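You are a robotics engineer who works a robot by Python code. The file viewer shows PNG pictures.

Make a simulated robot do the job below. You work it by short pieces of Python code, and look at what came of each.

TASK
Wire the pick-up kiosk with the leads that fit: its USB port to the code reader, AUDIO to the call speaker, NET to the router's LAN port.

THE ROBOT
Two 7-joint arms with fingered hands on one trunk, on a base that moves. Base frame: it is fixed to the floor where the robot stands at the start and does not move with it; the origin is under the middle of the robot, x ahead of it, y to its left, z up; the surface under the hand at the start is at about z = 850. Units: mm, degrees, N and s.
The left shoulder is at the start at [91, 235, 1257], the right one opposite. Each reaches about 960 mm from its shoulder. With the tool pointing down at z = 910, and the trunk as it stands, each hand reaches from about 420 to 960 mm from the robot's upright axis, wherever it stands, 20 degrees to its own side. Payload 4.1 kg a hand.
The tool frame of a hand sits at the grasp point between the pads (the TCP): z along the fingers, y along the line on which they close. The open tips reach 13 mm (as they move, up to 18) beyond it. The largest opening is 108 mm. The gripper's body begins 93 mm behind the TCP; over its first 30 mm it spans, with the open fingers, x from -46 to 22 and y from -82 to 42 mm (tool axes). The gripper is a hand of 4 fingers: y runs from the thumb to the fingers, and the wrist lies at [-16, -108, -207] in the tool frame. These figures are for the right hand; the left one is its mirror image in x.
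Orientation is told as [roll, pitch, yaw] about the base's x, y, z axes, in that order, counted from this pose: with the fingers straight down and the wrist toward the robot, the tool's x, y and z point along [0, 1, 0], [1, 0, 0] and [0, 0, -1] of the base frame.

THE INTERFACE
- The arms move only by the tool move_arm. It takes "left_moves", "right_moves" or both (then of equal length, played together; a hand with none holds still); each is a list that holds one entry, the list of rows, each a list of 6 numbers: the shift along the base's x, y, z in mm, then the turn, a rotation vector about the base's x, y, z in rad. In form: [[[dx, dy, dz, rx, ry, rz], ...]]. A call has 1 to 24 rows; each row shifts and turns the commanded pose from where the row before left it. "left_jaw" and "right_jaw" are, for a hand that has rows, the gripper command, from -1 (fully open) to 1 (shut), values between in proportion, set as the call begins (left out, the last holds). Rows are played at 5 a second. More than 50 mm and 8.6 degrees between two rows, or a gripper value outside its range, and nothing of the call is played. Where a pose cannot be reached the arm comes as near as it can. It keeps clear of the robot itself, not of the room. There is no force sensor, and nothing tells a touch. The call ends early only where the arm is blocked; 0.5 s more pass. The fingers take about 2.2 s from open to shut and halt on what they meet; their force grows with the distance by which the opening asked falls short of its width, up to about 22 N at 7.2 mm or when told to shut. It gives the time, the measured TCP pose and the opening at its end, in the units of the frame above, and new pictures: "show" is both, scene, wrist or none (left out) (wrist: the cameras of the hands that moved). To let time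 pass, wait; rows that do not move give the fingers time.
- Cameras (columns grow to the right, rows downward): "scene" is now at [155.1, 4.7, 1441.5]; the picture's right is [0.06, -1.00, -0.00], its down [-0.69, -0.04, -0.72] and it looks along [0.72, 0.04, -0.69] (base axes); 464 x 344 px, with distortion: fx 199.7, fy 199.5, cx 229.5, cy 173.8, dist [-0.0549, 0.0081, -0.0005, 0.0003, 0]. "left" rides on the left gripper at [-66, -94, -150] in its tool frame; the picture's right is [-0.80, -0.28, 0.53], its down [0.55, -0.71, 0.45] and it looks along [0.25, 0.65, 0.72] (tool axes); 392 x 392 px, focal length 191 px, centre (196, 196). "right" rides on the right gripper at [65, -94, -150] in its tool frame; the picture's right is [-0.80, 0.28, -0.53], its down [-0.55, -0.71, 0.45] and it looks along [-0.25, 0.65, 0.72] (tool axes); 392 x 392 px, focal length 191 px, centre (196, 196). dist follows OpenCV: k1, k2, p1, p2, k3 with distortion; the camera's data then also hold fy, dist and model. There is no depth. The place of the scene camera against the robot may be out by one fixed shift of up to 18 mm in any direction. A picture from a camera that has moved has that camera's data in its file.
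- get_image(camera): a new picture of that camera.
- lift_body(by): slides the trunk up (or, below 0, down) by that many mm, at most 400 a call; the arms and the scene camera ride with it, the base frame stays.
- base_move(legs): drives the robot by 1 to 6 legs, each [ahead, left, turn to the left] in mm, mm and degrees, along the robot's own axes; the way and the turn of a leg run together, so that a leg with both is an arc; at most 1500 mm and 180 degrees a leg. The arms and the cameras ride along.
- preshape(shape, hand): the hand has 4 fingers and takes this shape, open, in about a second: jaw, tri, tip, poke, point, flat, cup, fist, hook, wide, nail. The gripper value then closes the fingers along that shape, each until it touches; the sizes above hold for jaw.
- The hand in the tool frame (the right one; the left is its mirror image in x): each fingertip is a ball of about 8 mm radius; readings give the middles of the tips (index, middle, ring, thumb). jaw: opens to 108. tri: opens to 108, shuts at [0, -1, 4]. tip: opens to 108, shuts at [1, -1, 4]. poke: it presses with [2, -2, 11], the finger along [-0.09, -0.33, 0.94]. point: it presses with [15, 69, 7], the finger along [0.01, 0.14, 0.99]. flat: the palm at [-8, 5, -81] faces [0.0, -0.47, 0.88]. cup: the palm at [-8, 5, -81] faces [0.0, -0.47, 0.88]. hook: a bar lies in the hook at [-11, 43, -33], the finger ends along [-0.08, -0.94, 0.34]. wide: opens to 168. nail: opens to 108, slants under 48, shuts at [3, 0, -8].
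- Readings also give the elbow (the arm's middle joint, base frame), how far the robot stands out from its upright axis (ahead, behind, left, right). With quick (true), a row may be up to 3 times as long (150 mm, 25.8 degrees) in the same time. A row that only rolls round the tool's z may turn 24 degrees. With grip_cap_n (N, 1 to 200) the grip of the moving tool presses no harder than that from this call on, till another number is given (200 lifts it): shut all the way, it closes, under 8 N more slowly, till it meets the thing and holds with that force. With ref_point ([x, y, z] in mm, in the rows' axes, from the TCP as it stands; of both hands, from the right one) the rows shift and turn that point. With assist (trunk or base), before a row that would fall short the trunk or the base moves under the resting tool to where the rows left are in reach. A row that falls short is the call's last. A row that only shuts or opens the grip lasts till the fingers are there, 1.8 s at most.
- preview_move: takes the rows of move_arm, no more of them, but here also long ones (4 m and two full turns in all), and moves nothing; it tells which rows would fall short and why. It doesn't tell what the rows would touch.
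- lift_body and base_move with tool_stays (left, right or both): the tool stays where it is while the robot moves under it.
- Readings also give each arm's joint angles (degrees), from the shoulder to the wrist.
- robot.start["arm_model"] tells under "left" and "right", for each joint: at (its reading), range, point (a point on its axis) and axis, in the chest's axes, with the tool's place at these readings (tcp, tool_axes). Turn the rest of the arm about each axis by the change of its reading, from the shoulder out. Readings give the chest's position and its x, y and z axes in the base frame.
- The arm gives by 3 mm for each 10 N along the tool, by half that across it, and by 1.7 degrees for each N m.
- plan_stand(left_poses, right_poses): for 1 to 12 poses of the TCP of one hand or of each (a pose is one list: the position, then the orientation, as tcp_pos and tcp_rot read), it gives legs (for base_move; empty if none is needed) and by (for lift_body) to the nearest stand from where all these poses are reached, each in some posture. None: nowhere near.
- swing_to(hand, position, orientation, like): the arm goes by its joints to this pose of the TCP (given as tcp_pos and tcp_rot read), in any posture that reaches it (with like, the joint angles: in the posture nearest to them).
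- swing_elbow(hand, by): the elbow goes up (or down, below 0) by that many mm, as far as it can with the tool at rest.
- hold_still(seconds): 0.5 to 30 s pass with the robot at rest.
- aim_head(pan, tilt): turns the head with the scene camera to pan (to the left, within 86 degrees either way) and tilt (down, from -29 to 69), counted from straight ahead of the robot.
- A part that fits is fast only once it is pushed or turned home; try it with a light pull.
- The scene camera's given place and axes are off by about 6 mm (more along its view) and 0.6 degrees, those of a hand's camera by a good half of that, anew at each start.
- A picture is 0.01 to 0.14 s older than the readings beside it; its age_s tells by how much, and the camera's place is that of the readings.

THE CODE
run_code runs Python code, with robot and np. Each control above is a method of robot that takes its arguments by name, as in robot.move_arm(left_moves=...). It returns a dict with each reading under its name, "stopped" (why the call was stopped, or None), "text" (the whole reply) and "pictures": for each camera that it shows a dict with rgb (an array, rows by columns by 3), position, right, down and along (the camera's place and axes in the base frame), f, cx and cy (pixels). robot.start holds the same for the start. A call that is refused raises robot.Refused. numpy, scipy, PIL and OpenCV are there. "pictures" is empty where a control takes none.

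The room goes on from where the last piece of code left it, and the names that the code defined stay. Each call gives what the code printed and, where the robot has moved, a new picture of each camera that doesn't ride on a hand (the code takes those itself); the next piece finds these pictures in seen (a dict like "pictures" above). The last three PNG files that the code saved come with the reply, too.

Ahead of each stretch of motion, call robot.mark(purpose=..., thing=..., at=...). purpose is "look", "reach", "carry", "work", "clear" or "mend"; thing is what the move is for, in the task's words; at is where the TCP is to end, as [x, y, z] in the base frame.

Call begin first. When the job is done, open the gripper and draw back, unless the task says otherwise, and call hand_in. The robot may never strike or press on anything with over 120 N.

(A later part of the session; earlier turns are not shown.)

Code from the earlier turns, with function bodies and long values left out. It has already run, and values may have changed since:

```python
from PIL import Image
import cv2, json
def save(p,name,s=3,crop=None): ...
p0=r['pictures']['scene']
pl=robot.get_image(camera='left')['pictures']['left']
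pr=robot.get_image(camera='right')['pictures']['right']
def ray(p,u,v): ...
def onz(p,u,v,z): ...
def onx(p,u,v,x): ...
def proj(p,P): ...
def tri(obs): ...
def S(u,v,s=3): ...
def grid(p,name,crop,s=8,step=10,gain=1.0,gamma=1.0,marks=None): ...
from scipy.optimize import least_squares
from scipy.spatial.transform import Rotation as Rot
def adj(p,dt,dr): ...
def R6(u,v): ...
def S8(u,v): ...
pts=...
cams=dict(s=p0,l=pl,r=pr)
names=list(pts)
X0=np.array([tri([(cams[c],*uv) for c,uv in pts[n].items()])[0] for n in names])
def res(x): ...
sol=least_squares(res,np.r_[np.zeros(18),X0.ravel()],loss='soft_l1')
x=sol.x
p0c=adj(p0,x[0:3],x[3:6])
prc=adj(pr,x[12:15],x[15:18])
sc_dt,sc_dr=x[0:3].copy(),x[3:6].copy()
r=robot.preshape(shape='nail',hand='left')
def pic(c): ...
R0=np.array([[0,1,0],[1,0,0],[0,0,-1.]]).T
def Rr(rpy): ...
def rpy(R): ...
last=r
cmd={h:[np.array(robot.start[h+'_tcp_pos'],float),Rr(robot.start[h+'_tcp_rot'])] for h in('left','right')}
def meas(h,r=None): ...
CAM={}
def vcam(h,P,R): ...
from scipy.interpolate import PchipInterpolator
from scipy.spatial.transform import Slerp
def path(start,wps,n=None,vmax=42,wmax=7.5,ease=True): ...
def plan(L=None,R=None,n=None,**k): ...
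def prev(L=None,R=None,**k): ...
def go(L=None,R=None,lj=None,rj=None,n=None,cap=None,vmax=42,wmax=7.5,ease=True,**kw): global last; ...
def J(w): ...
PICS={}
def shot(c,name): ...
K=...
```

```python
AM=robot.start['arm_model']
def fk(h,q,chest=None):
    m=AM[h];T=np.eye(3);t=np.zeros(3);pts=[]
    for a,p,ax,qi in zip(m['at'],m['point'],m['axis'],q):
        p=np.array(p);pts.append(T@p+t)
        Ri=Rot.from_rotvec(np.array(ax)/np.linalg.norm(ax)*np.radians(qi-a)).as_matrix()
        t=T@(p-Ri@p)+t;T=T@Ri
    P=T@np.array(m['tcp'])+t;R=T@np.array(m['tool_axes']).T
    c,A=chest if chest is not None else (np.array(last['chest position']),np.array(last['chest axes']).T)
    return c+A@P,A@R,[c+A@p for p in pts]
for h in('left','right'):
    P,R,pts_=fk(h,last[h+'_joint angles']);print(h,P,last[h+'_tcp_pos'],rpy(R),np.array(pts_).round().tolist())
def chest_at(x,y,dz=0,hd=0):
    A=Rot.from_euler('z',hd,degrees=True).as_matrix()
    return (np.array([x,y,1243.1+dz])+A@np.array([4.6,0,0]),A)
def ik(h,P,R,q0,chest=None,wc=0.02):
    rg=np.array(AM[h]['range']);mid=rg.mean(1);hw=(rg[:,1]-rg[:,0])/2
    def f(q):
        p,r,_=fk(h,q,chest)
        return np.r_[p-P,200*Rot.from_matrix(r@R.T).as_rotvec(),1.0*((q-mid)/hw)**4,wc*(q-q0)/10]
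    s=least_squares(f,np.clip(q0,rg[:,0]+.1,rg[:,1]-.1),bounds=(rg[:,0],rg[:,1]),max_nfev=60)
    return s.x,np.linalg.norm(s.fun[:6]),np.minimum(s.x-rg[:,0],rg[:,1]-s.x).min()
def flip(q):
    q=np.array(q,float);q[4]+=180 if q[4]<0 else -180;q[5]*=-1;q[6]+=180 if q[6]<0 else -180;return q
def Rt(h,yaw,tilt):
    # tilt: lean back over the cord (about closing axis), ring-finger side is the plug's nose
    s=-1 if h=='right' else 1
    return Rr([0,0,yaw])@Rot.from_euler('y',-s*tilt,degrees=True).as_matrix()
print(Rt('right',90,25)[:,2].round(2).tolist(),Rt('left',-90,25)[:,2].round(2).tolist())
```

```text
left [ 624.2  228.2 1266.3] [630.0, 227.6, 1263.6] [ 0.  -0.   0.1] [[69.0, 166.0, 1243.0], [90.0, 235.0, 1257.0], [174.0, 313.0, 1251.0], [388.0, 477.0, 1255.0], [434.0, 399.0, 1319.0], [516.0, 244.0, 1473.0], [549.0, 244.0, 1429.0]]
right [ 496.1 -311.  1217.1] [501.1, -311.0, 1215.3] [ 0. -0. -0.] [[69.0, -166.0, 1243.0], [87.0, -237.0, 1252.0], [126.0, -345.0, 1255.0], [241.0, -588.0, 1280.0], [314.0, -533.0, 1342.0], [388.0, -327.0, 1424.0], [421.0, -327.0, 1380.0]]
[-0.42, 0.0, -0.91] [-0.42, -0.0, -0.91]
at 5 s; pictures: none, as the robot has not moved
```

```python
def Rt(h,yaw,tilt):
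    s=-1 if h=='right' else 1
    return Rr([0,0,yaw])@Rot.from_euler('y',s*tilt,degrees=True).as_matrix()
print(Rt('right',90,25)[:,2].round(2).tolist(),Rt('left',-90,25)[:,2].round(2).tolist())
qL=np.array(last['left_joint angles']);qR=np.array(last['right_joint angles'])
for dz in(0,-150):
  for tilt in(0,25):
    print('dz',dz,'tilt',tilt)
    for h,q,poses in(('right',qR,[([570,-205,868],0,(50,-30)),([735,-365,897],90,(50,-130)),([735,-600,897],90,(50,-400))]),('left',qL,[([586,177,868],0,(50,-30)),([735,-250,897],-90,(50,-130)),([735,-430,897],-90,(50,-400))])):
        for q0 in(q,flip(q)):
            for P,yaw,b in poses:
                qq,e,m=ik(h,np.array(P,float),Rt(h,yaw,tilt),q0,chest_at(*b,dz))
                print('  ',h,yaw,qq.round(),round(e,1),round(m))
```

```text
[0.42, -0.0, -0.91] [0.42, 0.0, -0.91]
dz 0 tilt 0
   right 0 [  66.   59.  -83.  122. -145.   70.  -90.] 0.0 19
   right 90 [ 100.   36. -145.   60. -160.  -54. -112.] 0.0 2
   right 90 [ 101.   33. -145.   61. -159.  -51. -110.] 0.0 2
   right 0 [ 38.  54. -70. 132.  15. -83.  85.] 0.0 12
   right 90 [ 54.  48. -48.  78. 101. -73. -60.] 0.0 42
   right 90 [ 55.  46. -49.  79.  99. -71. -56.] 0.0 44
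   left 0 [ 37.  58. -68. 130.  17. -78.  83.] 0.0 14
   left -90 [ 69.  14. -60.  64.  87. -61. -37.] 0.0 37
   left -90 [ 64.  24. -56.  75.  87. -64. -38.] 0.0 47
   left 0 [  60.   63.  -76.  120. -144.   67.  -98.] 0.0 20
   left -90 [ 104.    1. -141.   44. -156.  -44.  -86.] 0.0 6
   left -90 [ 105.   11. -142.   55. -154.  -43.  -95.] 0.0 5
dz 0 tilt 25
   right 0 [  92.   38. -112.  115. -134.   83.  -78.] 0.0 29
   right 90 [ 101.   49. -137.   82. -151.  -24. -144.] 0.0 10
   right 90 [ 102.   46. -136.   83. -149.  -21. -143.] 0.0 11
   right 0 [  75.   45. -110.  129.   28.  -96.  106.] 0.0 15
   right 90 [ 40.  53. -41. 100.  80. -54. -59.] 0.0 44
   right 90 [ 42.  51. -44. 101.  76. -53. -54.] 0.0 43
   left 0 [  50.   48.  -82.  126.   16. -103.   80.] 0.0 12
   left -90 [ 62.  21. -69.  87.  52. -47. -19.] 0.0 44
   left -90 [ 56.  31. -63.  96.  56. -49. -26.] 0.0 48
   left 0 [  88.   44. -110.  115. -137.   82.  -84.] 0.0 27
   left -90 [ 110.    8. -135.   68. -138.   -9. -123.] 0.0 12
   left -90 [ 107.   21. -132.   77. -139.   -8. -134.] 0.0 15
dz -150 tilt 0
   right 0 [  79.   68.  -75.  128. -124.   76.  -97.] 0.0 16
   right 90 [ 115.   42. -147.   67. -164.  -60. -103.] 0.0 0
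   right 90 [ 116.   39. -146.   68. -162.  -57. -102.] 0.0 1
   right 0 [ 53.  61. -60. 144.  39. -94.  87.] 0.0 0
   right 90 [ 67.  56. -49.  83. 111. -79. -52.] 0.0 36
   right 90 [ 67.  53. -50.  85. 109. -77. -48.] 0.0 38
   left 0 [ 54.  67. -63. 142.  40. -86.  86.] 0.0 2
   left -90 [ 80.  20. -57.  72.  94. -68. -28.] 0.0 43
   left -90 [ 76.  31. -55.  81.  97. -70. -30.] 0.0 45
   left 0 [  67.   71.  -62.  125. -124.   77. -107.] 0.0 19
   left -90 [ 108.   30. -110.   83.  -90.   16. -172.] 102.9 0
   left -90 [ 120.   17. -142.   62. -155.  -49.  -88.] 0.0 5
dz -150 tilt 25
   right 0 [ 103.   50. -102.  123. -120.   87.  -90.] 0.0 21
   right 90 [ 122.   52. -146.   89. -156.  -30. -129.] 0.0 1
   right 90 [ 122.   49. -145.   90. -154.  -27. -129.] 0.0 2
   right 0 [ 100.   52. -112.  142.   49.  -92.  108.] 0.0 2
   right 90 [ 51.  61. -39. 106.  90. -62. -51.] 0.0 38
   right 90 [ 54.  59. -42. 108.  87. -60. -46.] 0.0 36
   left 0 [  88.   59. -100.  140.   45.  -97.   96.] 0.0 4
   left -90 [ 75.  27. -65.  95.  64. -56. -14.] 0.0 49
   left -90 [ 70.  37. -60. 103.  67. -57. -20.] 0.0 41
   left 0 [  98.   56.  -97.  122. -123.   88.  -97.] 0.1 22
   left -90 [ 128.   12. -138.   76. -141.  -17. -108.] 0.0 9
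   left -90 [ 126.   23. -138.   84. -142.  -16. -118.] 0.0 9
at 5 s; pictures: none, as the robot has not moved
```

```python
Pt=np.array([620,-430,1200.]);Rt0=Rr([0,0,0])
q1,e,m=ik('right',Pt,Rt0,flip(qR));print(q1,e,m)
for s in np.linspace(0,1,9):
    P,R,pp=fk('right',qR+(q1-qR)*s);print(P,R[:,2].round(2).tolist(),pp[3])
for P in([650,-560,1050],[600,-300,1150],[570,-205,950]):
    q2,e,m=ik('right',np.array(P,float),Rt0,q1);print(q2,e,m,np.array(fk('right',q2)[2][3:]).round().tolist())
```

```text
[ 54.9  87.5 -34.3 114.6  77.3 -75.9  43.1] 0.0037507786807102895 29.401641327952134
[ 496.1 -311.  1217.1] [0.0, 0.0, -1.0] [ 241.  -587.6 1279.9]
[ 464.9 -193.8 1268.4] [-0.13, 0.61, -0.78] [ 238.8 -588.3 1282.2]
[ 443.8 -129.6 1379.5] [-0.21, 0.96, -0.18] [ 236.5 -589.1 1284.5]
[ 471.9 -140.6 1501.9] [-0.02, 0.87, 0.5] [ 234.2 -589.9 1286.7]
[ 551.1 -213.1 1570.9] [0.44, 0.42, 0.79] [ 231.8 -590.7 1288.9]
[ 643.7 -307.9 1548.7] [0.87, -0.07, 0.49] [ 229.3 -591.4 1291. ]
[ 700.3 -385.5 1446.7] [0.93, -0.32, -0.18] [ 226.7 -592.2 1293.1]
[ 691.3 -425.1 1312.7] [0.57, -0.26, -0.78] [ 224.1 -593.  1295.1]
[ 620. -430. 1200.] [0.0, 0.0, -1.0] [ 221.4 -593.8 1297.1]
[ 40.   87.  -40.7  97.8  75.6 -52.8  26.1] 0.001116241713732228 46.21280235382558 [[199.0, -604.0, 1256.0], [309.0, -597.0, 1251.0], [542.0, -576.0, 1257.0], [575.0, -576.0, 1213.0]]
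[ 69.2  82.6 -56.9 129.5  66.5 -75.1  67.5] 0.0035494346677036387 14.469154142804399 [[267.0, -572.0, 1309.0], [343.0, -492.0, 1317.0], [492.0, -316.0, 1357.0], [525.0, -316.0, 1313.0]]
[ 54.5  64.4 -72.9 132.1  31.5 -76.7  87. ] 0.003933676936423285 11.856030249143146 [[322.0, -532.0, 1179.0], [370.0, -436.0, 1152.0], [462.0, -221.0, 1157.0], [495.0, -221.0, 1113.0]]
at 5 s; pictures: none, as the robot has not moved
```

```python
robot.mark(purpose='look',thing='kiosk ports behind the printer',at=[650,-560,1050])
try:
    last=robot.swing_to(hand='right',position=Pt.tolist(),orientation=[0,0,0],like=q1.tolist())
    print(last['text']);cmd['right']=[Pt.copy(),Rt0]
    save(shot('right','k0'),'r.png',3)
except robot.Refused as e: print('refused',e)
```

```text
time: 10.1
left_tcp_pos: [629.7, 227.1, 1263.7]
left_tcp_rot: [0.1, 0.1, 0.1]
left_width: 101.9
left_shape: nail
left_fingertips: [[-0.3, 61.6, 3.1], [9.3, -4.0, -51.8], [27.1, -6.4, -58.8], [6.7, -61.5, 1.9]]
left_joint angles: [71.1, 56.5, -29.3, 118.4, 66.9, -109.3, 61.6]
left_elbow: [387.7, 478.2, 1256.3]
right_tcp_pos: [620.7, -430.2, 1199.4]
right_tcp_rot: [0.0, -0.1, 0.1]
right_width: 99.8
right_shape: nail
right_fingertips: [[0.3, 60.5, 2.1], [-10.8, -4.0, -50.8], [-27.1, -7.5, -59.7], [-6.8, -61.3, 2.4]]
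right_joint angles: [54.2, 88.2, -33.3, 115.6, 77.7, -75.9, 43.4]
right_elbow: [216.0, -596.1, 1295.5]
trunk travel left (down, up): [-750.0, 190.0]
robot x, y, heading: [-0.5, -0.4, -0.1]
stands out: [700.0, 289.0, 557.0, 668.0]
chest position: [4.2, -1.3, 1242.3]
chest axes: [[1.0, 0.0, -0.0039], [0.0, 1.0, 0.0007], [0.0039, -0.0007, 1.0]]
head pan, tilt: [3.2, 43.6]
at 10 s; pictures: scene, r.png
```

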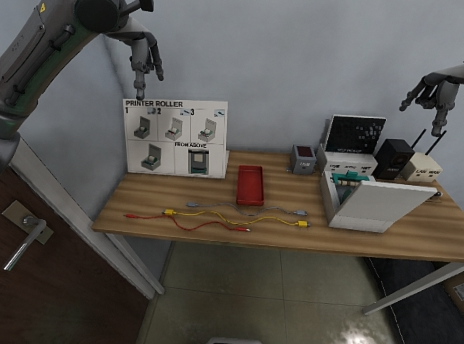

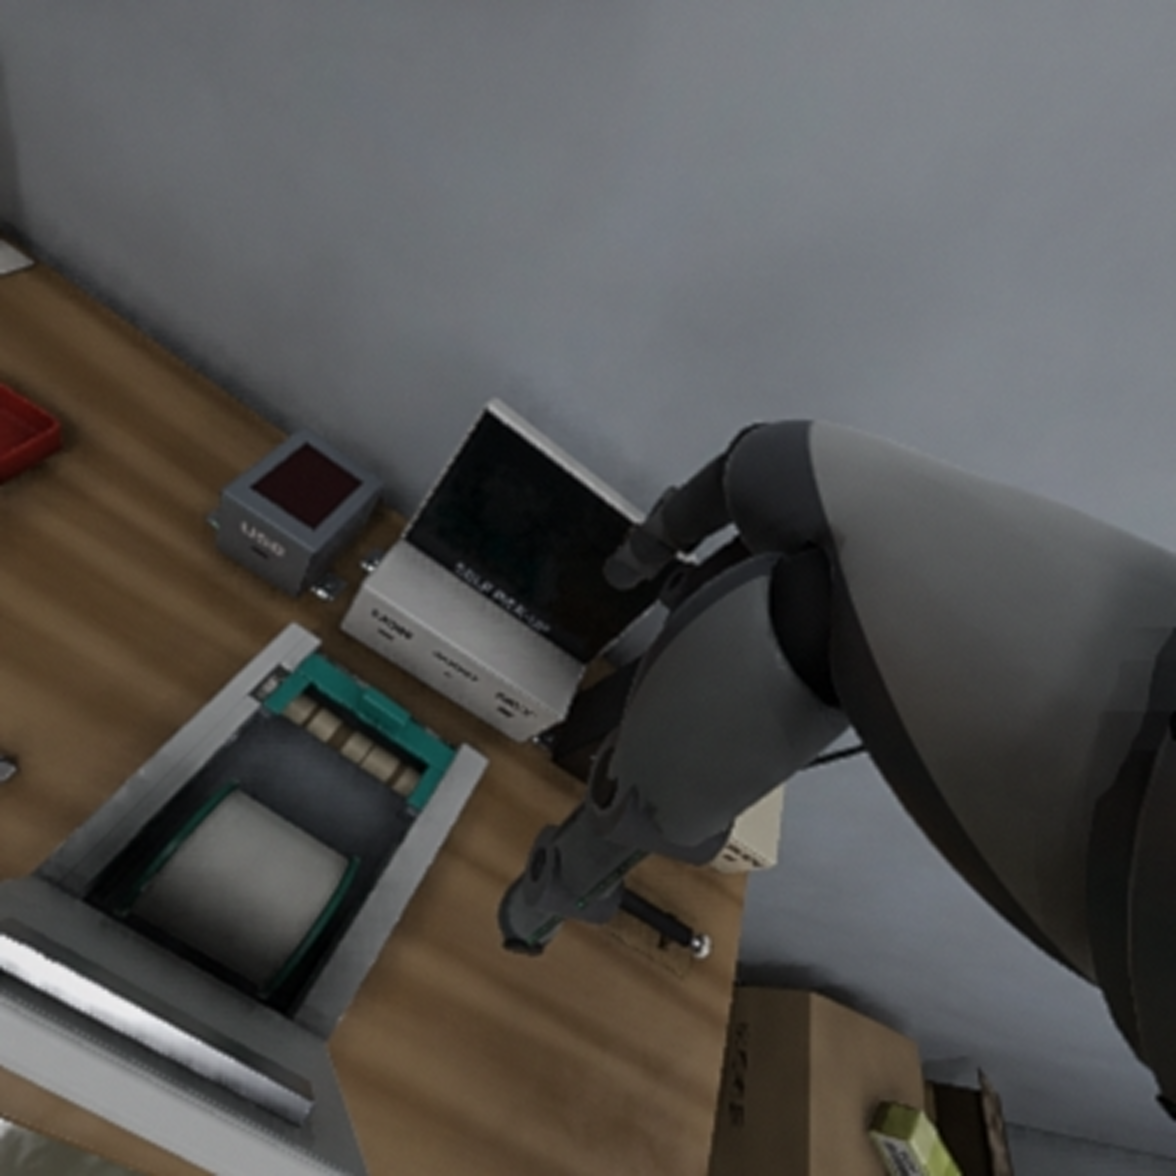

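```python
go(R=[([640,-530,1140],Rr([0,0,0])),([650,-580,1025],Rr([0,0,0]))],rj=J(34))
print(last['text'])
p=shot('right','k1');save(p,'r.png',3)
grid(p,'a.png',(40,100,200,230),8,gamma=.8)
grid(PICS['k0'],'b.png',(60,130,210,280),8,gamma=.8)
```

```text
right n 7 pos [ 650.1 -579.  1023.8] rot [0.0, -0.1, 0.2] err [ 0.1  1.  -1.2] [ 0.  -0.1  0.2] w 37.5
time: 14.1
left_tcp_pos: [629.7, 227.1, 1263.7]
left_tcp_rot: [0.1, 0.1, 0.1]
left_width: 101.9
left_shape: nail
left_fingertips: [[-0.3, 61.6, 3.1], [9.3, -4.0, -51.8], [27.1, -6.4, -58.8], [6.7, -61.5, 1.9]]
left_joint angles: [71.0, 56.6, -29.3, 118.5, 66.9, -109.3, 61.6]
left_elbow: [387.7, 478.2, 1256.3]
right_tcp_pos: [650.1, -579.0, 1023.8]
right_tcp_rot: [0.0, -0.1, 0.2]
right_width: 37.5
right_shape: nail
right_fingertips: [[1.3, 23.9, -8.2], [-10.8, -4.0, -50.8], [-27.0, -7.9, -59.9], [-0.4, -29.8, -9.4]]
right_joint angles: [34.3, 85.4, -35.8, 95.7, 75.1, -51.7, 22.7]
right_elbow: [189.9, -603.1, 1234.5]
right joints allow a turn about the tool's z of: [160.0, -80.0]
trunk travel left (down, up): [-750.0, 190.0]
robot x, y, heading: [-0.5, -0.4, -0.1]
stands out: [715.0, 289.0, 557.0, 671.0]
chest position: [4.3, -1.7, 1242.4]
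chest axes: [[1.0, -0.0001, -0.0039], [0.0001, 1.0, 0.001], [0.0039, -0.001, 1.0]]
head pan, tilt: [3.2, 43.6]
at 14 s; pictures: scene, r.png, a.png, b.png
```

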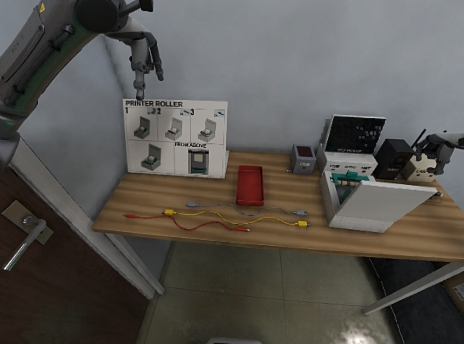

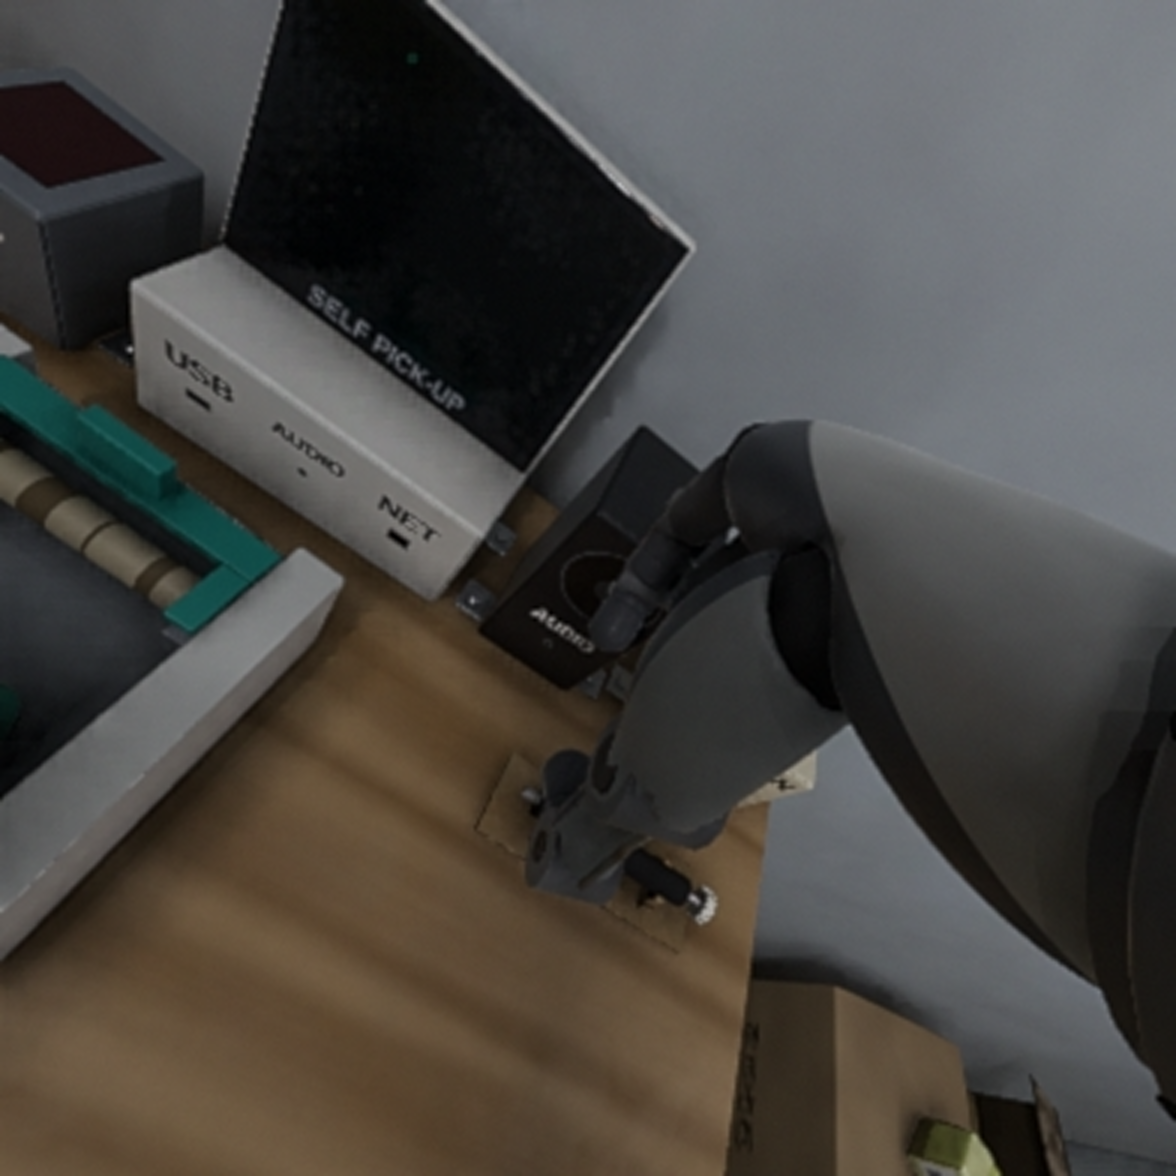

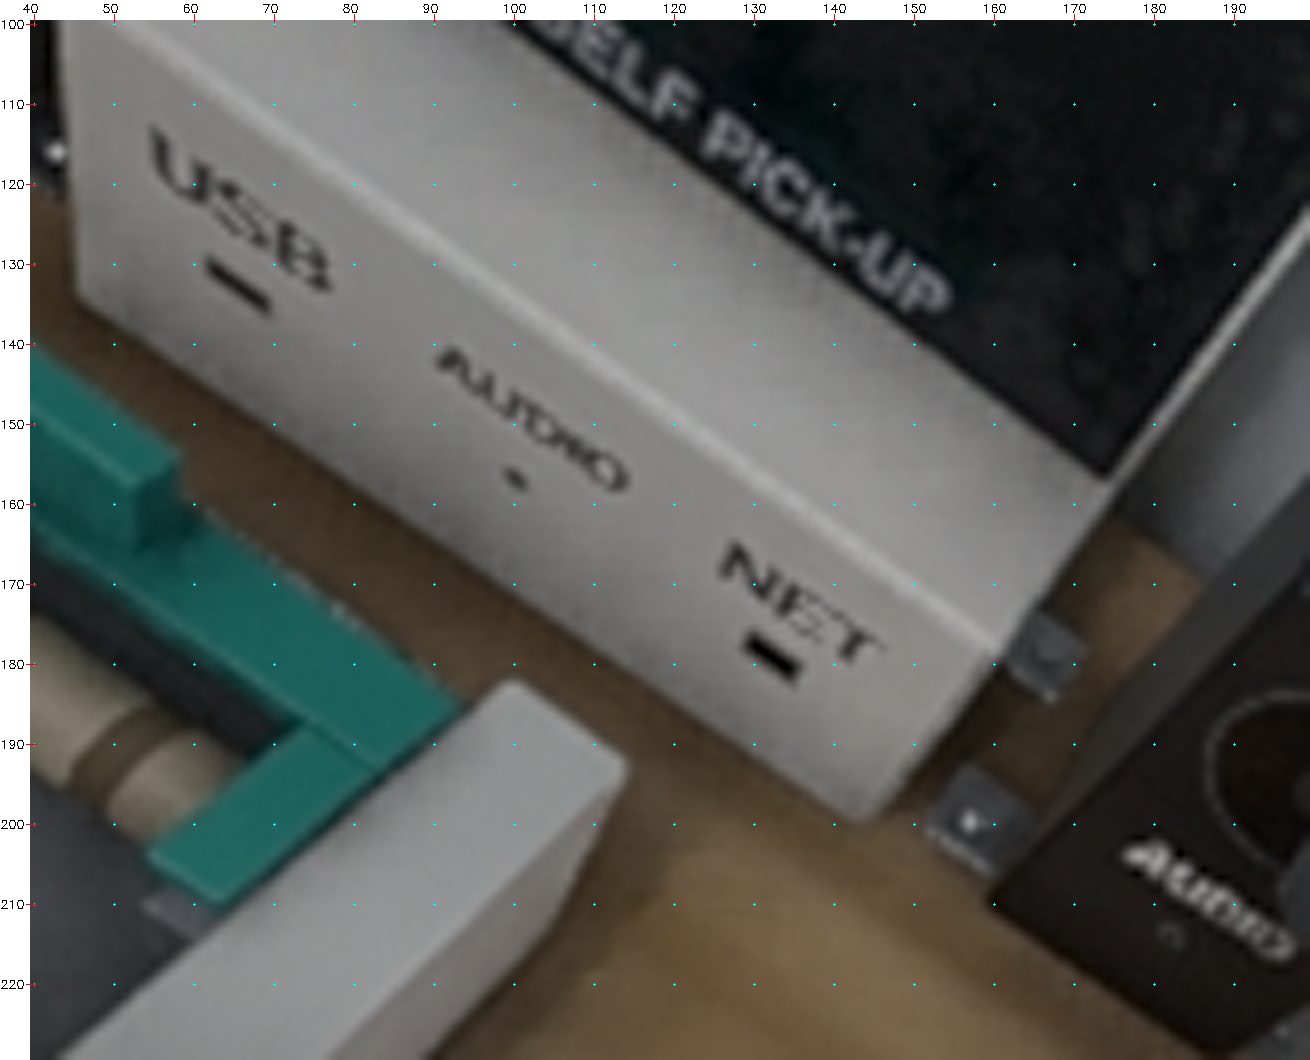

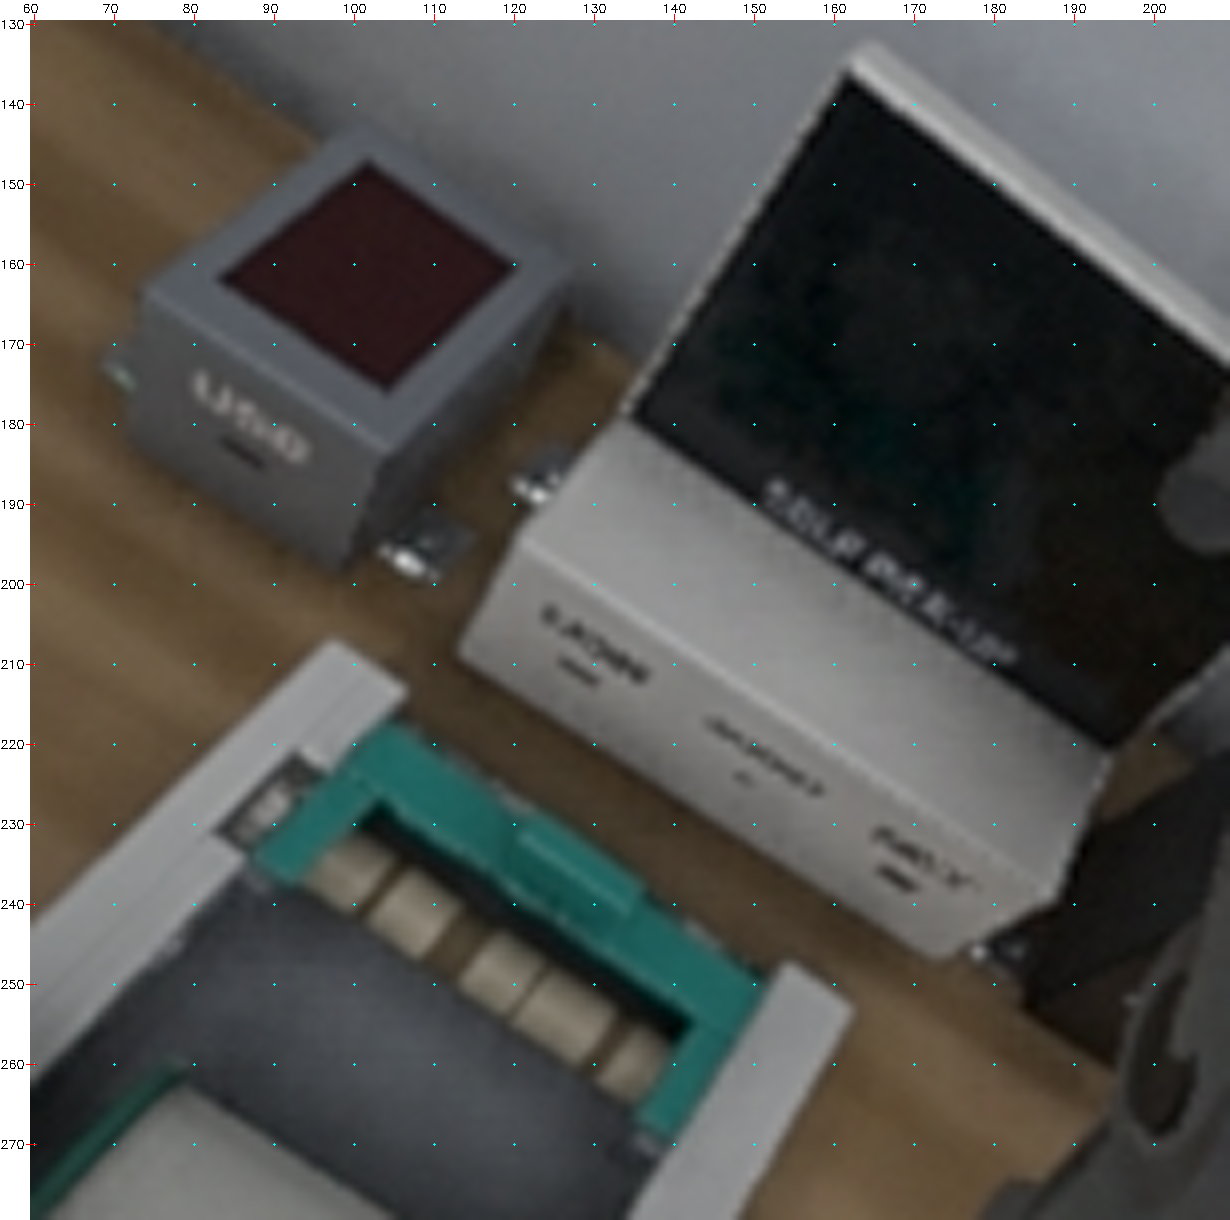

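```python
def cen(p,u,v,r=5,dark=True):
    g=p['rgb'].astype(float).mean(2);u0,v0=int(round(u)),int(round(v))
    w=g[v0-r:v0+r+1,u0-r:u0+r+1];bg=np.median(w);d=(bg-w) if dark else (w-bg)
    from scipy import ndimage as ni
    c=d[r-1:r+2,r-1:r+2];k=np.unravel_index(c.argmax(),c.shape);m=c.max()
    lab,_=ni.label(d>0.3*m);sel=lab==lab[r-1+k[0],r-1+k[1]]
    ww=np.where(sel,d-0.25*m,0);yy,xx=np.mgrid[-r:r+1,-r:r+1]
    return (round(u0+(ww*xx).sum()/ww.sum(),2),round(v0+(ww*yy).sum()/ww.sum(),2))
PICS['r0']=pr;PICS['l0']=pl;k0=PICS['k0'];k1=PICS['k1']
O={
'kUSB':dict(k1=cen(k1,65.5,132.7,6),k0=cen(k0,128.3,211,4),r0=cen(pr,*R6(359,446),3)),
'kAUD':dict(k1=cen(k1,100.2,157,3),k0=cen(k0,148.7,224.4,2),r0=cen(pr,*R6(453,511),2)),
'kNET':dict(k1=cen(k1,132.3,179.3,6),k0=cen(k0,168,237,3),r0=cen(pr,*R6(543,573),2)),
'rUSB':dict(k0=cen(k0,86,183.8,4),r0=cen(pr,*R6(173,313),3)),
'prFarLL':dict(k0=(97.3,206.7),r0=R6(254,420)),
'prFarRR':dict(k0=(162.3,253),k1=(114.3,192.3),r0=R6(529,628)),
'prFarRL':dict(k0=(154.3,247),k1=(100,181.8)),
'greenR':dict(k0=(151,250),k1=(93.5,185.7)),
'leverR':dict(k0=(136.3,238),k1=(58,153.7)),
'kBotL':dict(k0=(113,208.8),k1=(45.5,134.5)),
'kBotR':dict(k0=(173,247),k1=(143.3,200)),
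'kTopR':dict(k0=(187.7,238.5),k1=(160.7,177.7)),
'kTopL':dict(k0=(121,194),k1=(43.7,93.5)),
'scrBR':dict(k0=(194.8,220.7),k1=(174,157)),
'scrBL':dict(k0=(135,179),k1=(74.5,80.7),r0=R6(393,292)),
'rdBotR':dict(k0=(98.7,199),k1=(21,116)),
'rdTopR':dict(k0=(103.5,183),k1=(14,72.5)),
'spkBL':dict(k0=(183.5,253),k1=(159,209.7)),
}
W={}
for n,o in O.items():
    W[n],e=tri([(PICS[k],*uv) for k,uv in o.items()]);print(n,W[n],e,o if n[1:] in('USB','AUD','NET') else '')
```

```text
kUSB [ 764.5 -368.3  892.8] [0.6, 0.8, 1.3] {'k1': (np.float64(65.52), np.float64(132.81)), 'k0': (np.float64(128.06), np.float64(211.03)), 'r0': (np.float64(179.38), np.float64(203.75))}
kAUD [ 761.6 -430.1  893.5] [0.8, 1.1, 1.6] {'k1': (np.float64(100.23), np.float64(156.93)), 'k0': (np.float64(148.68), np.float64(224.35)), 'r0': (np.float64(194.84), np.float64(214.54))}
kNET [ 753.5 -491.7  902.3] [1.4, 1.5, 1.5] {'k1': (np.float64(132.19), np.float64(179.13)), 'k0': (np.float64(167.92), np.float64(236.92)), 'r0': (np.float64(211.19), np.float64(225.8))}
rUSB [ 770.5 -250.1  891.8] [1.3, 1.3] {'k0': (np.float64(86.02), np.float64(183.59)), 'r0': (np.float64(147.8), np.float64(181.4))}
prFarLL [ 717.6 -309.1  927.3] [0.9, 0.9] 
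prFarRR [ 705.3 -485.4  917.8] [5.1, 1.2, 5.6] 
prFarRL [ 701.4 -463.3  926.8] [0.3, 0.3] 
greenR [ 692.6 -460.1  924.1] [0.2, 0.2] 
leverR [ 688.6 -413.9  952.3] [0.1, 0.1] 
kBotL [ 766.  -333.7  855.3] [0.4, 0.4] 
kBotR [ 756.8 -527.9  859.2] [0.4, 0.4] 
kTopR [ 758.3 -528.8  939.9] [0.9, 0.9] 
kTopL [ 768. -333.  937.] [0.9, 0.9] 
scrBR [ 816.  -529.4  940.9] [1.3, 1.3] 
scrBL [ 823.4 -337.5  941.8] [0.9, 1.6, 1.0] 
rdBotR [ 768.4 -290.9  858.1] [0.1, 0.1] 
rdTopR [ 772.7 -287.1  931.4] [0.1, 0.1] 
spkBL [ 754.6 -562.4  863.8] [0.8, 0.8]
at 14 s; pictures: none, as the robot has not moved
```

```python
def ortho(p,c,half,z,s=6,gamma=.8,name=None,step=10):
    # top view: up = +x, left = +y
    hx,hy=half if hasattr(half,'__len__') else (half,half)
    xs=c[0]+hx-(np.arange(int(2*hx*s))+.5)/s;ys=c[1]+hy-(np.arange(int(2*hy*s))+.5)/s
    X,Y=np.meshgrid(xs,ys,indexing='ij');uv=proj(p,np.c_[X.ravel(),Y.ravel(),np.full(X.size,z)]).astype(np.float32)
    im=cv2.remap(p['rgb'],uv[:,0].reshape(X.shape),uv[:,1].reshape(X.shape),cv2.INTER_CUBIC)
    im=((im/255.)**gamma*255).astype(np.uint8)
    im=cv2.copyMakeBorder(im,16,0,30,0,cv2.BORDER_CONSTANT,value=(255,255,255))
    gx=np.arange(np.ceil((c[0]-hx)/step)*step,c[0]+hx,step);gy=np.arange(np.ceil((c[1]-hy)/step)*step,c[1]+hy,step)
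    for y in gy:
        U=int((c[1]+hy-y)*s)+30;cv2.putText(im,str(int(y)),(U-16,12),0,0.38,(0,0,0),1)
        for x in gx: cv2.circle(im,(U,int((c[0]+hx-x)*s)+16),1,(0,255,255),-1)
    for x in gx: cv2.putText(im,str(int(x)),(0,int((c[0]+hx-x)*s)+20),0,0.38,(0,0,0),1)
    if name: Image.fromarray(im).save(name)
    return im
def hcat(ims,name):
    H=max(i.shape[0] for i in ims);im=np.hstack([np.pad(i,((0,H-i.shape[0]),(0,4),(0,0)),constant_values=255) for i in ims])
    if name:Image.fromarray(im).save(name)
    return im
def vcat(ims,name):
    H=max(i.shape[1] for i in ims);im=np.vstack([np.pad(i,((0,4),(0,H-i.shape[1]),(0,0)),constant_values=255) for i in ims])
    if name:Image.fromarray(im).save(name)
    return im
hcat([ortho(pr,(545,-195),(50,50),864),ortho(p0c,(545,-195),(50,50),864)],'a.png')
hcat([ortho(pl,(565,205),(50,80),864,5),ortho(pl,(525,375),(50,45),864,5)],'b.png')
ortho(p0c,(545,80),(90,340),861,2,name='c.png',step=20);
```

```text
at 14 s; pictures: a.png, b.png, c.png
```

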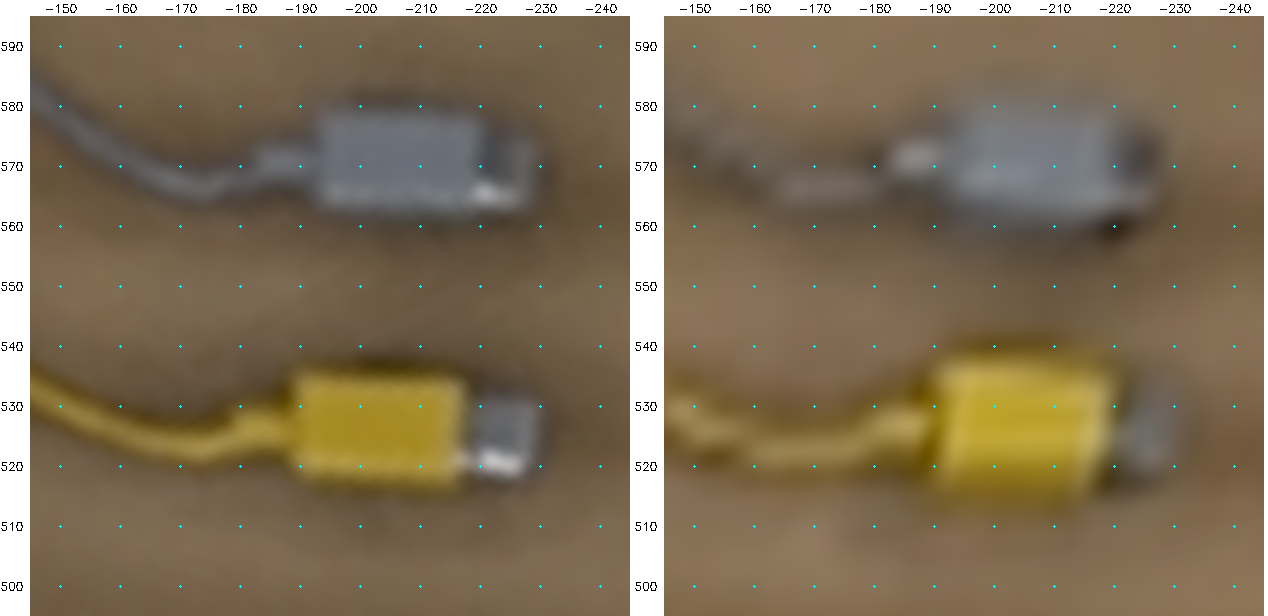

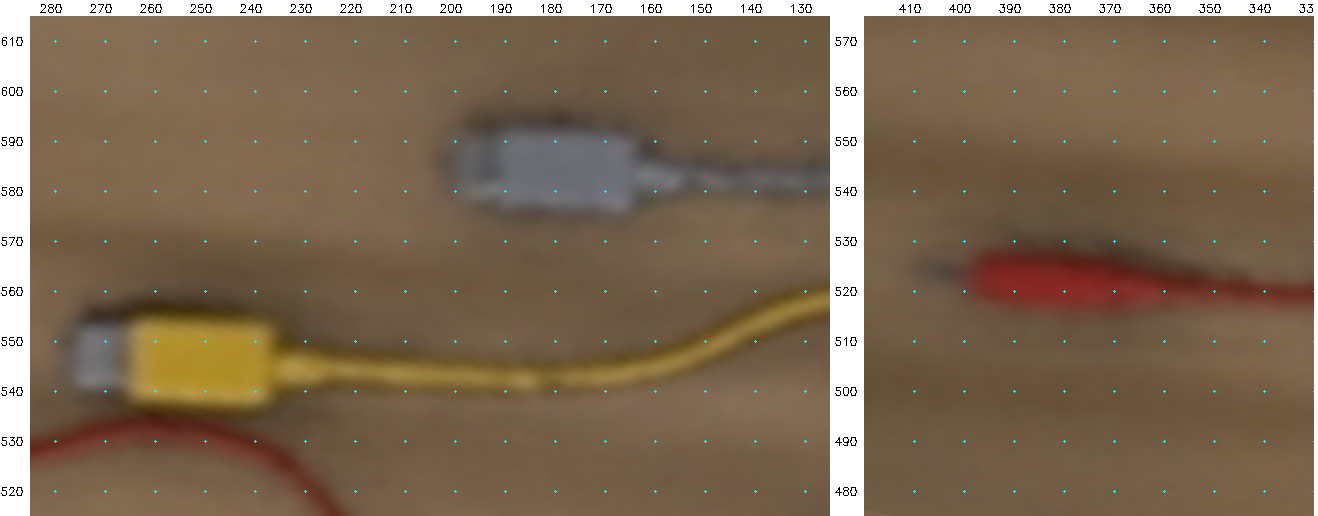

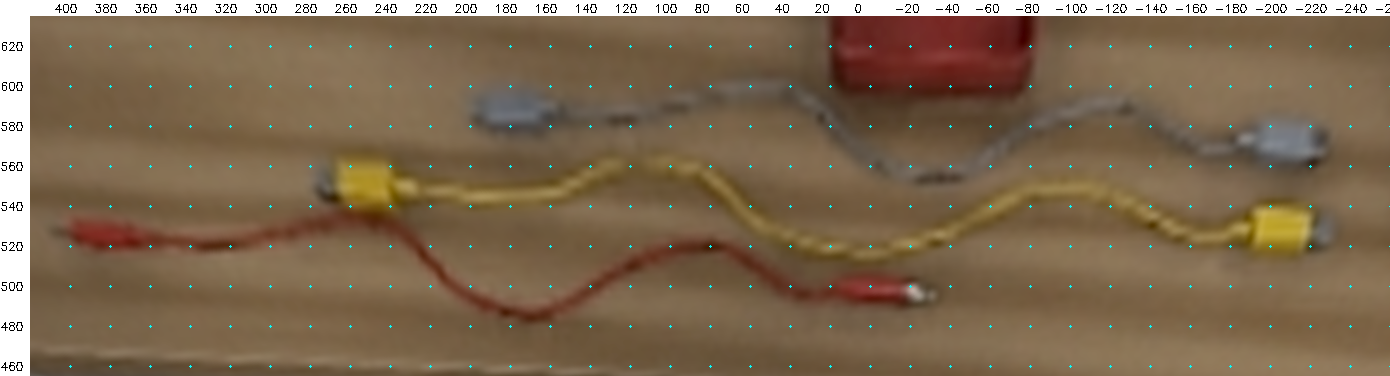

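```python
P,R=meas('right');ft=np.array(last['right_fingertips'])
grid(k1,'a.png',(160,160,290,320),8,gamma=.6,marks=proj(k1,P+ft@R.T))
ps=shot('scene','s1');psc=adj(ps,sc_dt,sc_dr)
P,R=meas('left');ft=np.array(last['left_fingertips'])
a=grid(ps,None,(110,20,180,110),8,gamma=.7,marks=proj(psc,P+ft@R.T))
b=grid(PICS['s1'],None,(365,120,464,210),8,gamma=.7)
hcat([a,b],'b.png')
grid(k1,'c.png',(150,130,290,290),7,gamma=.5);
```

```text
at 14 s; pictures: a.png, b.png, c.png
```

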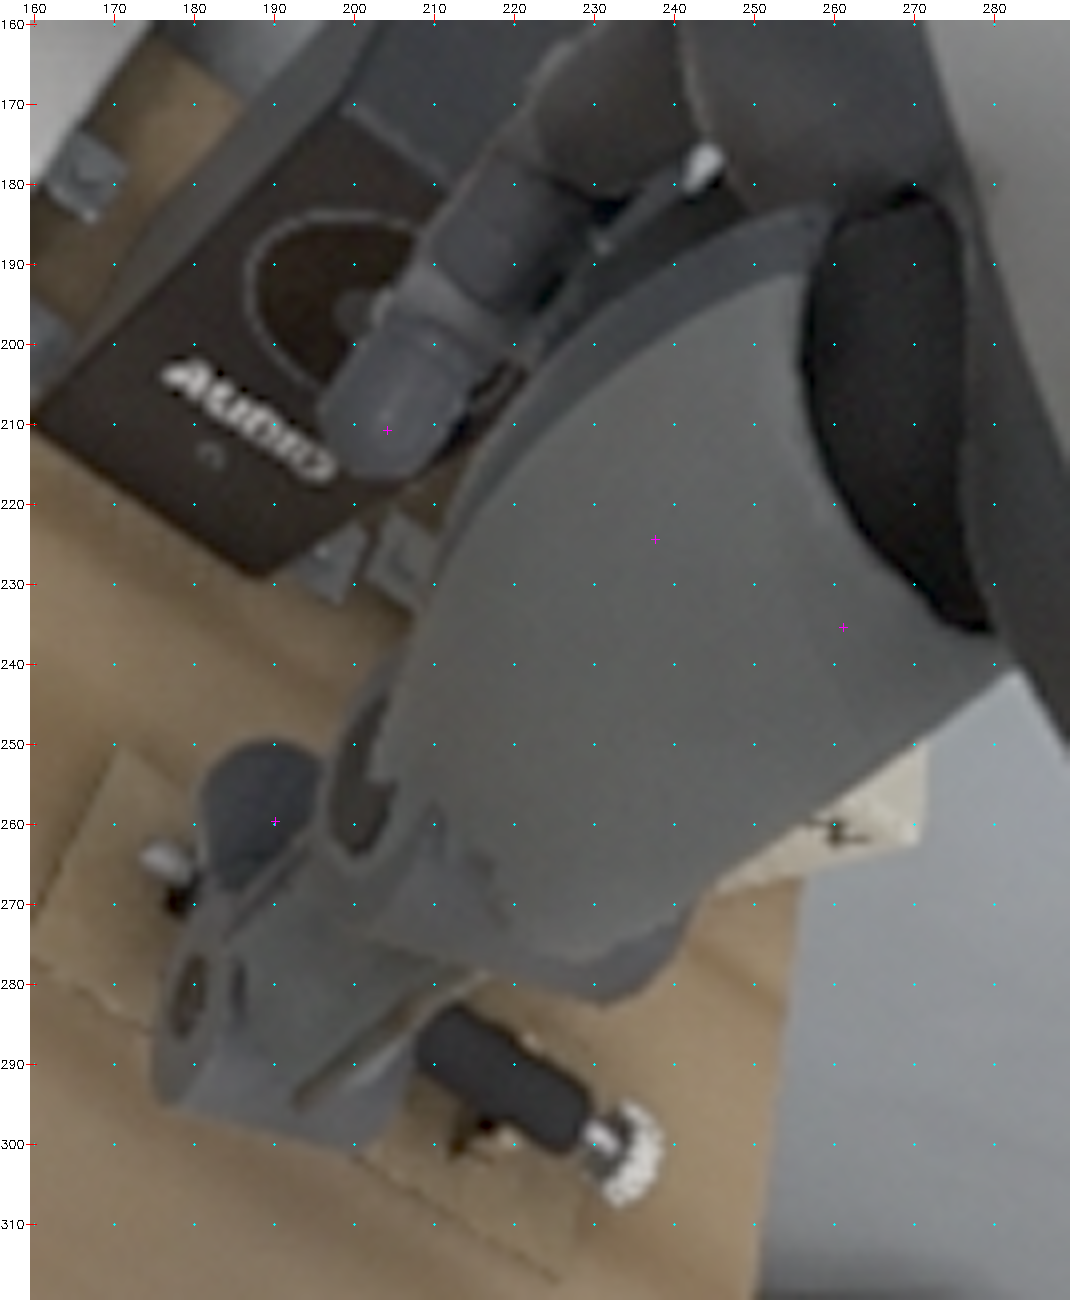

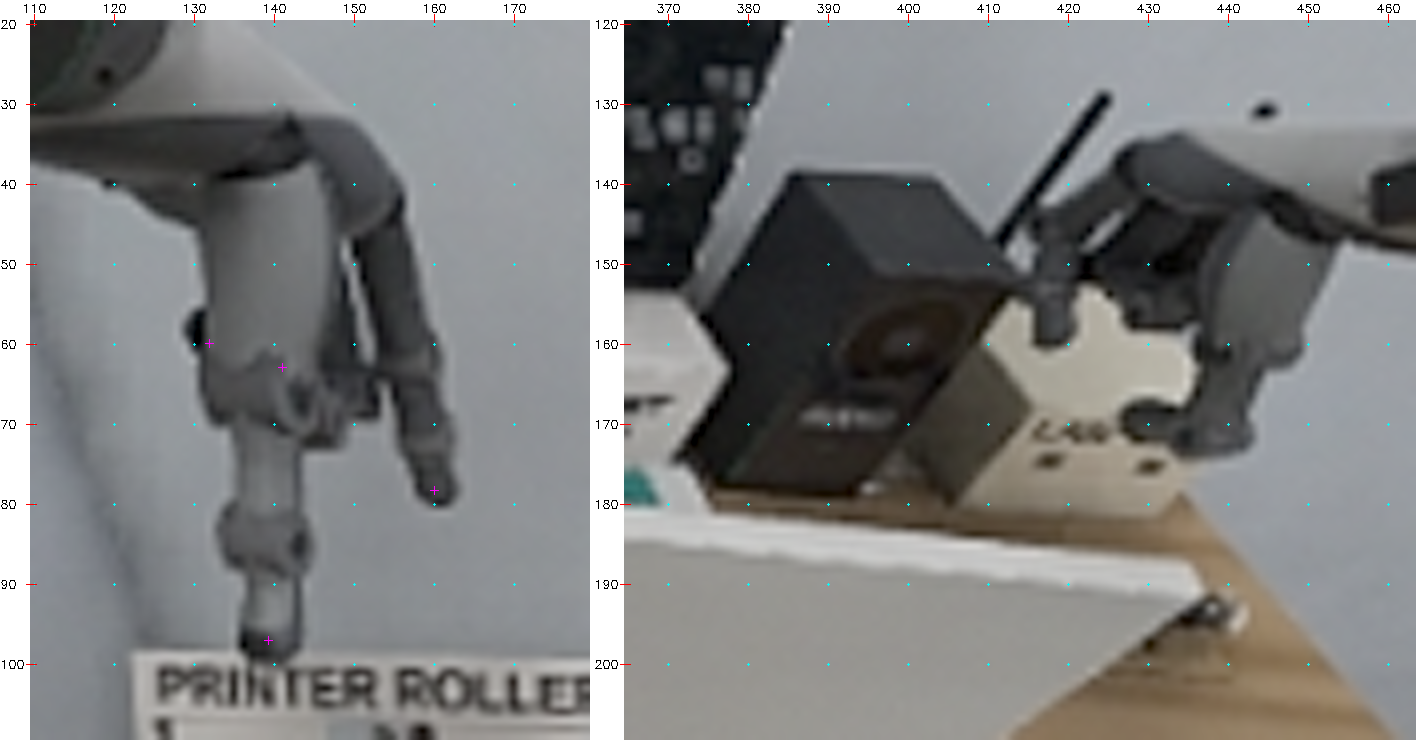

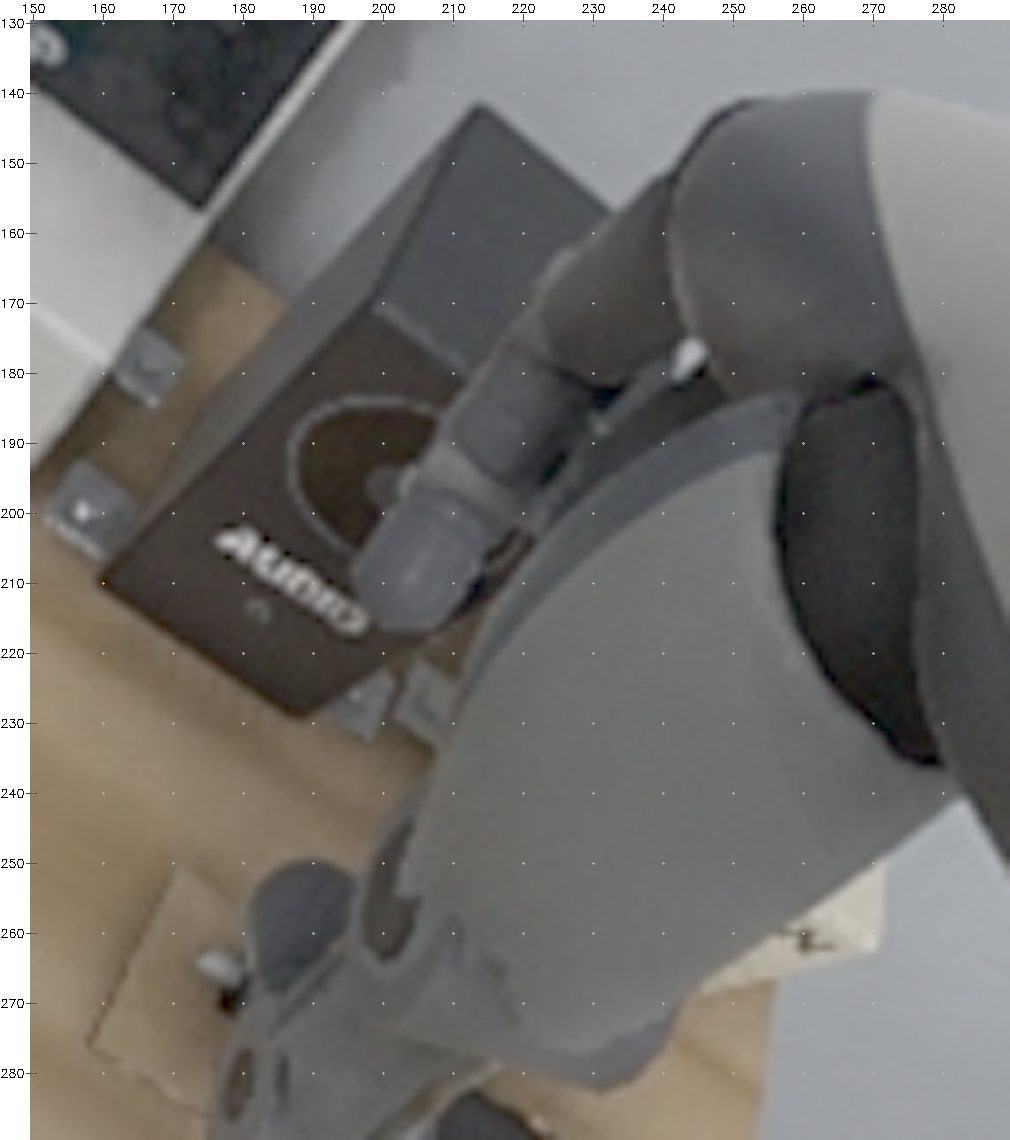

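```python
P,R=meas('right')
def tool(X,P=P,R=R): return R.T@(np.array(X)-P)
for n,a,b in[('thumb tip',(189.5,258.5),(430,169)),('idx tip',(204,209.5),(418.3,158)),('thumb IPcap',(179.5,281.5),(439.5,170.5)),('thumb MCPcap',(200.5,255),(438,160.5)),('idx DIP',(213,190),(417,148))]:
    X,e=tri([(k1,*a),(psc,*b)]);print(n,tool(X),e)
for n,a,b in[('spk top FL',(199,170.5),(395.7,151.5)),('spk top BL',(214,141.3),(385.5,138.5)),('spk BL',(159,210),(376.3,177.3)),('spk BR',(188,229.3),(394,179)),('rt topR',(271,262),(436,169)),('WAN',(260,261.3),(430,175.3))]:
    print(n,*tri([(k1,*a),(psc,*b)]))
print('spk bottom',onz(k1,159,210,858),onz(k1,188,229.3,858))
print('spk port',onx(k1,182,214,755.5),onx(k1,182,214,758))
print('router bottom',onz(psc,406.5,180.5,858),onz(psc,432,181.5,858))
print('LAN',onx(psc,417.5,174.5,748),'WAN',onx(psc,430,175.3,746))
print('lid',tri([(p0c,*S8(655,607)),(prc,*R6(97,712))]),tri([(p0c,*S8(1250,667)),(prc,*R6(648,1100)),(k0,104,368)]))
print('roller',tri([(k1,235,301),(k0,233.5,314.5)]),onz(k1,176,264,885))
```

```text
thumb tip [  4.9 -32.1 -17.8] [1.1, 1.1]
idx tip [  4.6  23.3 -13.7] [2.3, 2.3]
thumb IPcap [ 15.  -60.8 -40.5] [1.9, 1.9]
thumb MCPcap [ 19.9 -46.2 -62. ] [2.6, 2.6]
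idx DIP [ 10.6  40.3 -34.3] [8.0, 8.0]
spk top FL [ 757.7 -564.3 1000.1] [0.7, 0.7]
spk top BL [ 840.9 -567.6 1000.7] [0.9, 0.9]
spk BL [ 757.1 -561.4  863. ] [3.1, 3.1]
spk BR [ 750.4 -630.4  866.2] [0.8, 0.8]
rt topR [ 764.  -798.8  914.2] [10.2, 10.2]
WAN [ 800.1 -841.7  845.3] [7.5, 7.5]
spk bottom [ 756.9 -563.2  858. ] [ 754.7 -633.7  858. ]
spk port [ 755.5 -599.5  890.4] [ 758.  -600.6  886.9]
router bottom [ 753.5 -690.   858. ] [ 752.9 -800.8  858. ]
LAN [ 748.  -707.3  899.2] WAN [ 746.  -758.5  899.2]
lid (array([ 503.5, -285.4, 1096.7]), [0.0, 0.0]) (array([ 487.6, -444.7, 1103.2]), [10.1, 9.9, 19.8])
roller (array([ 666.6, -761.2,  877.6]), [0.1, 0.1]) [ 669.9 -625.6  885. ]
at 14 s; pictures: none, as the robot has not moved
```

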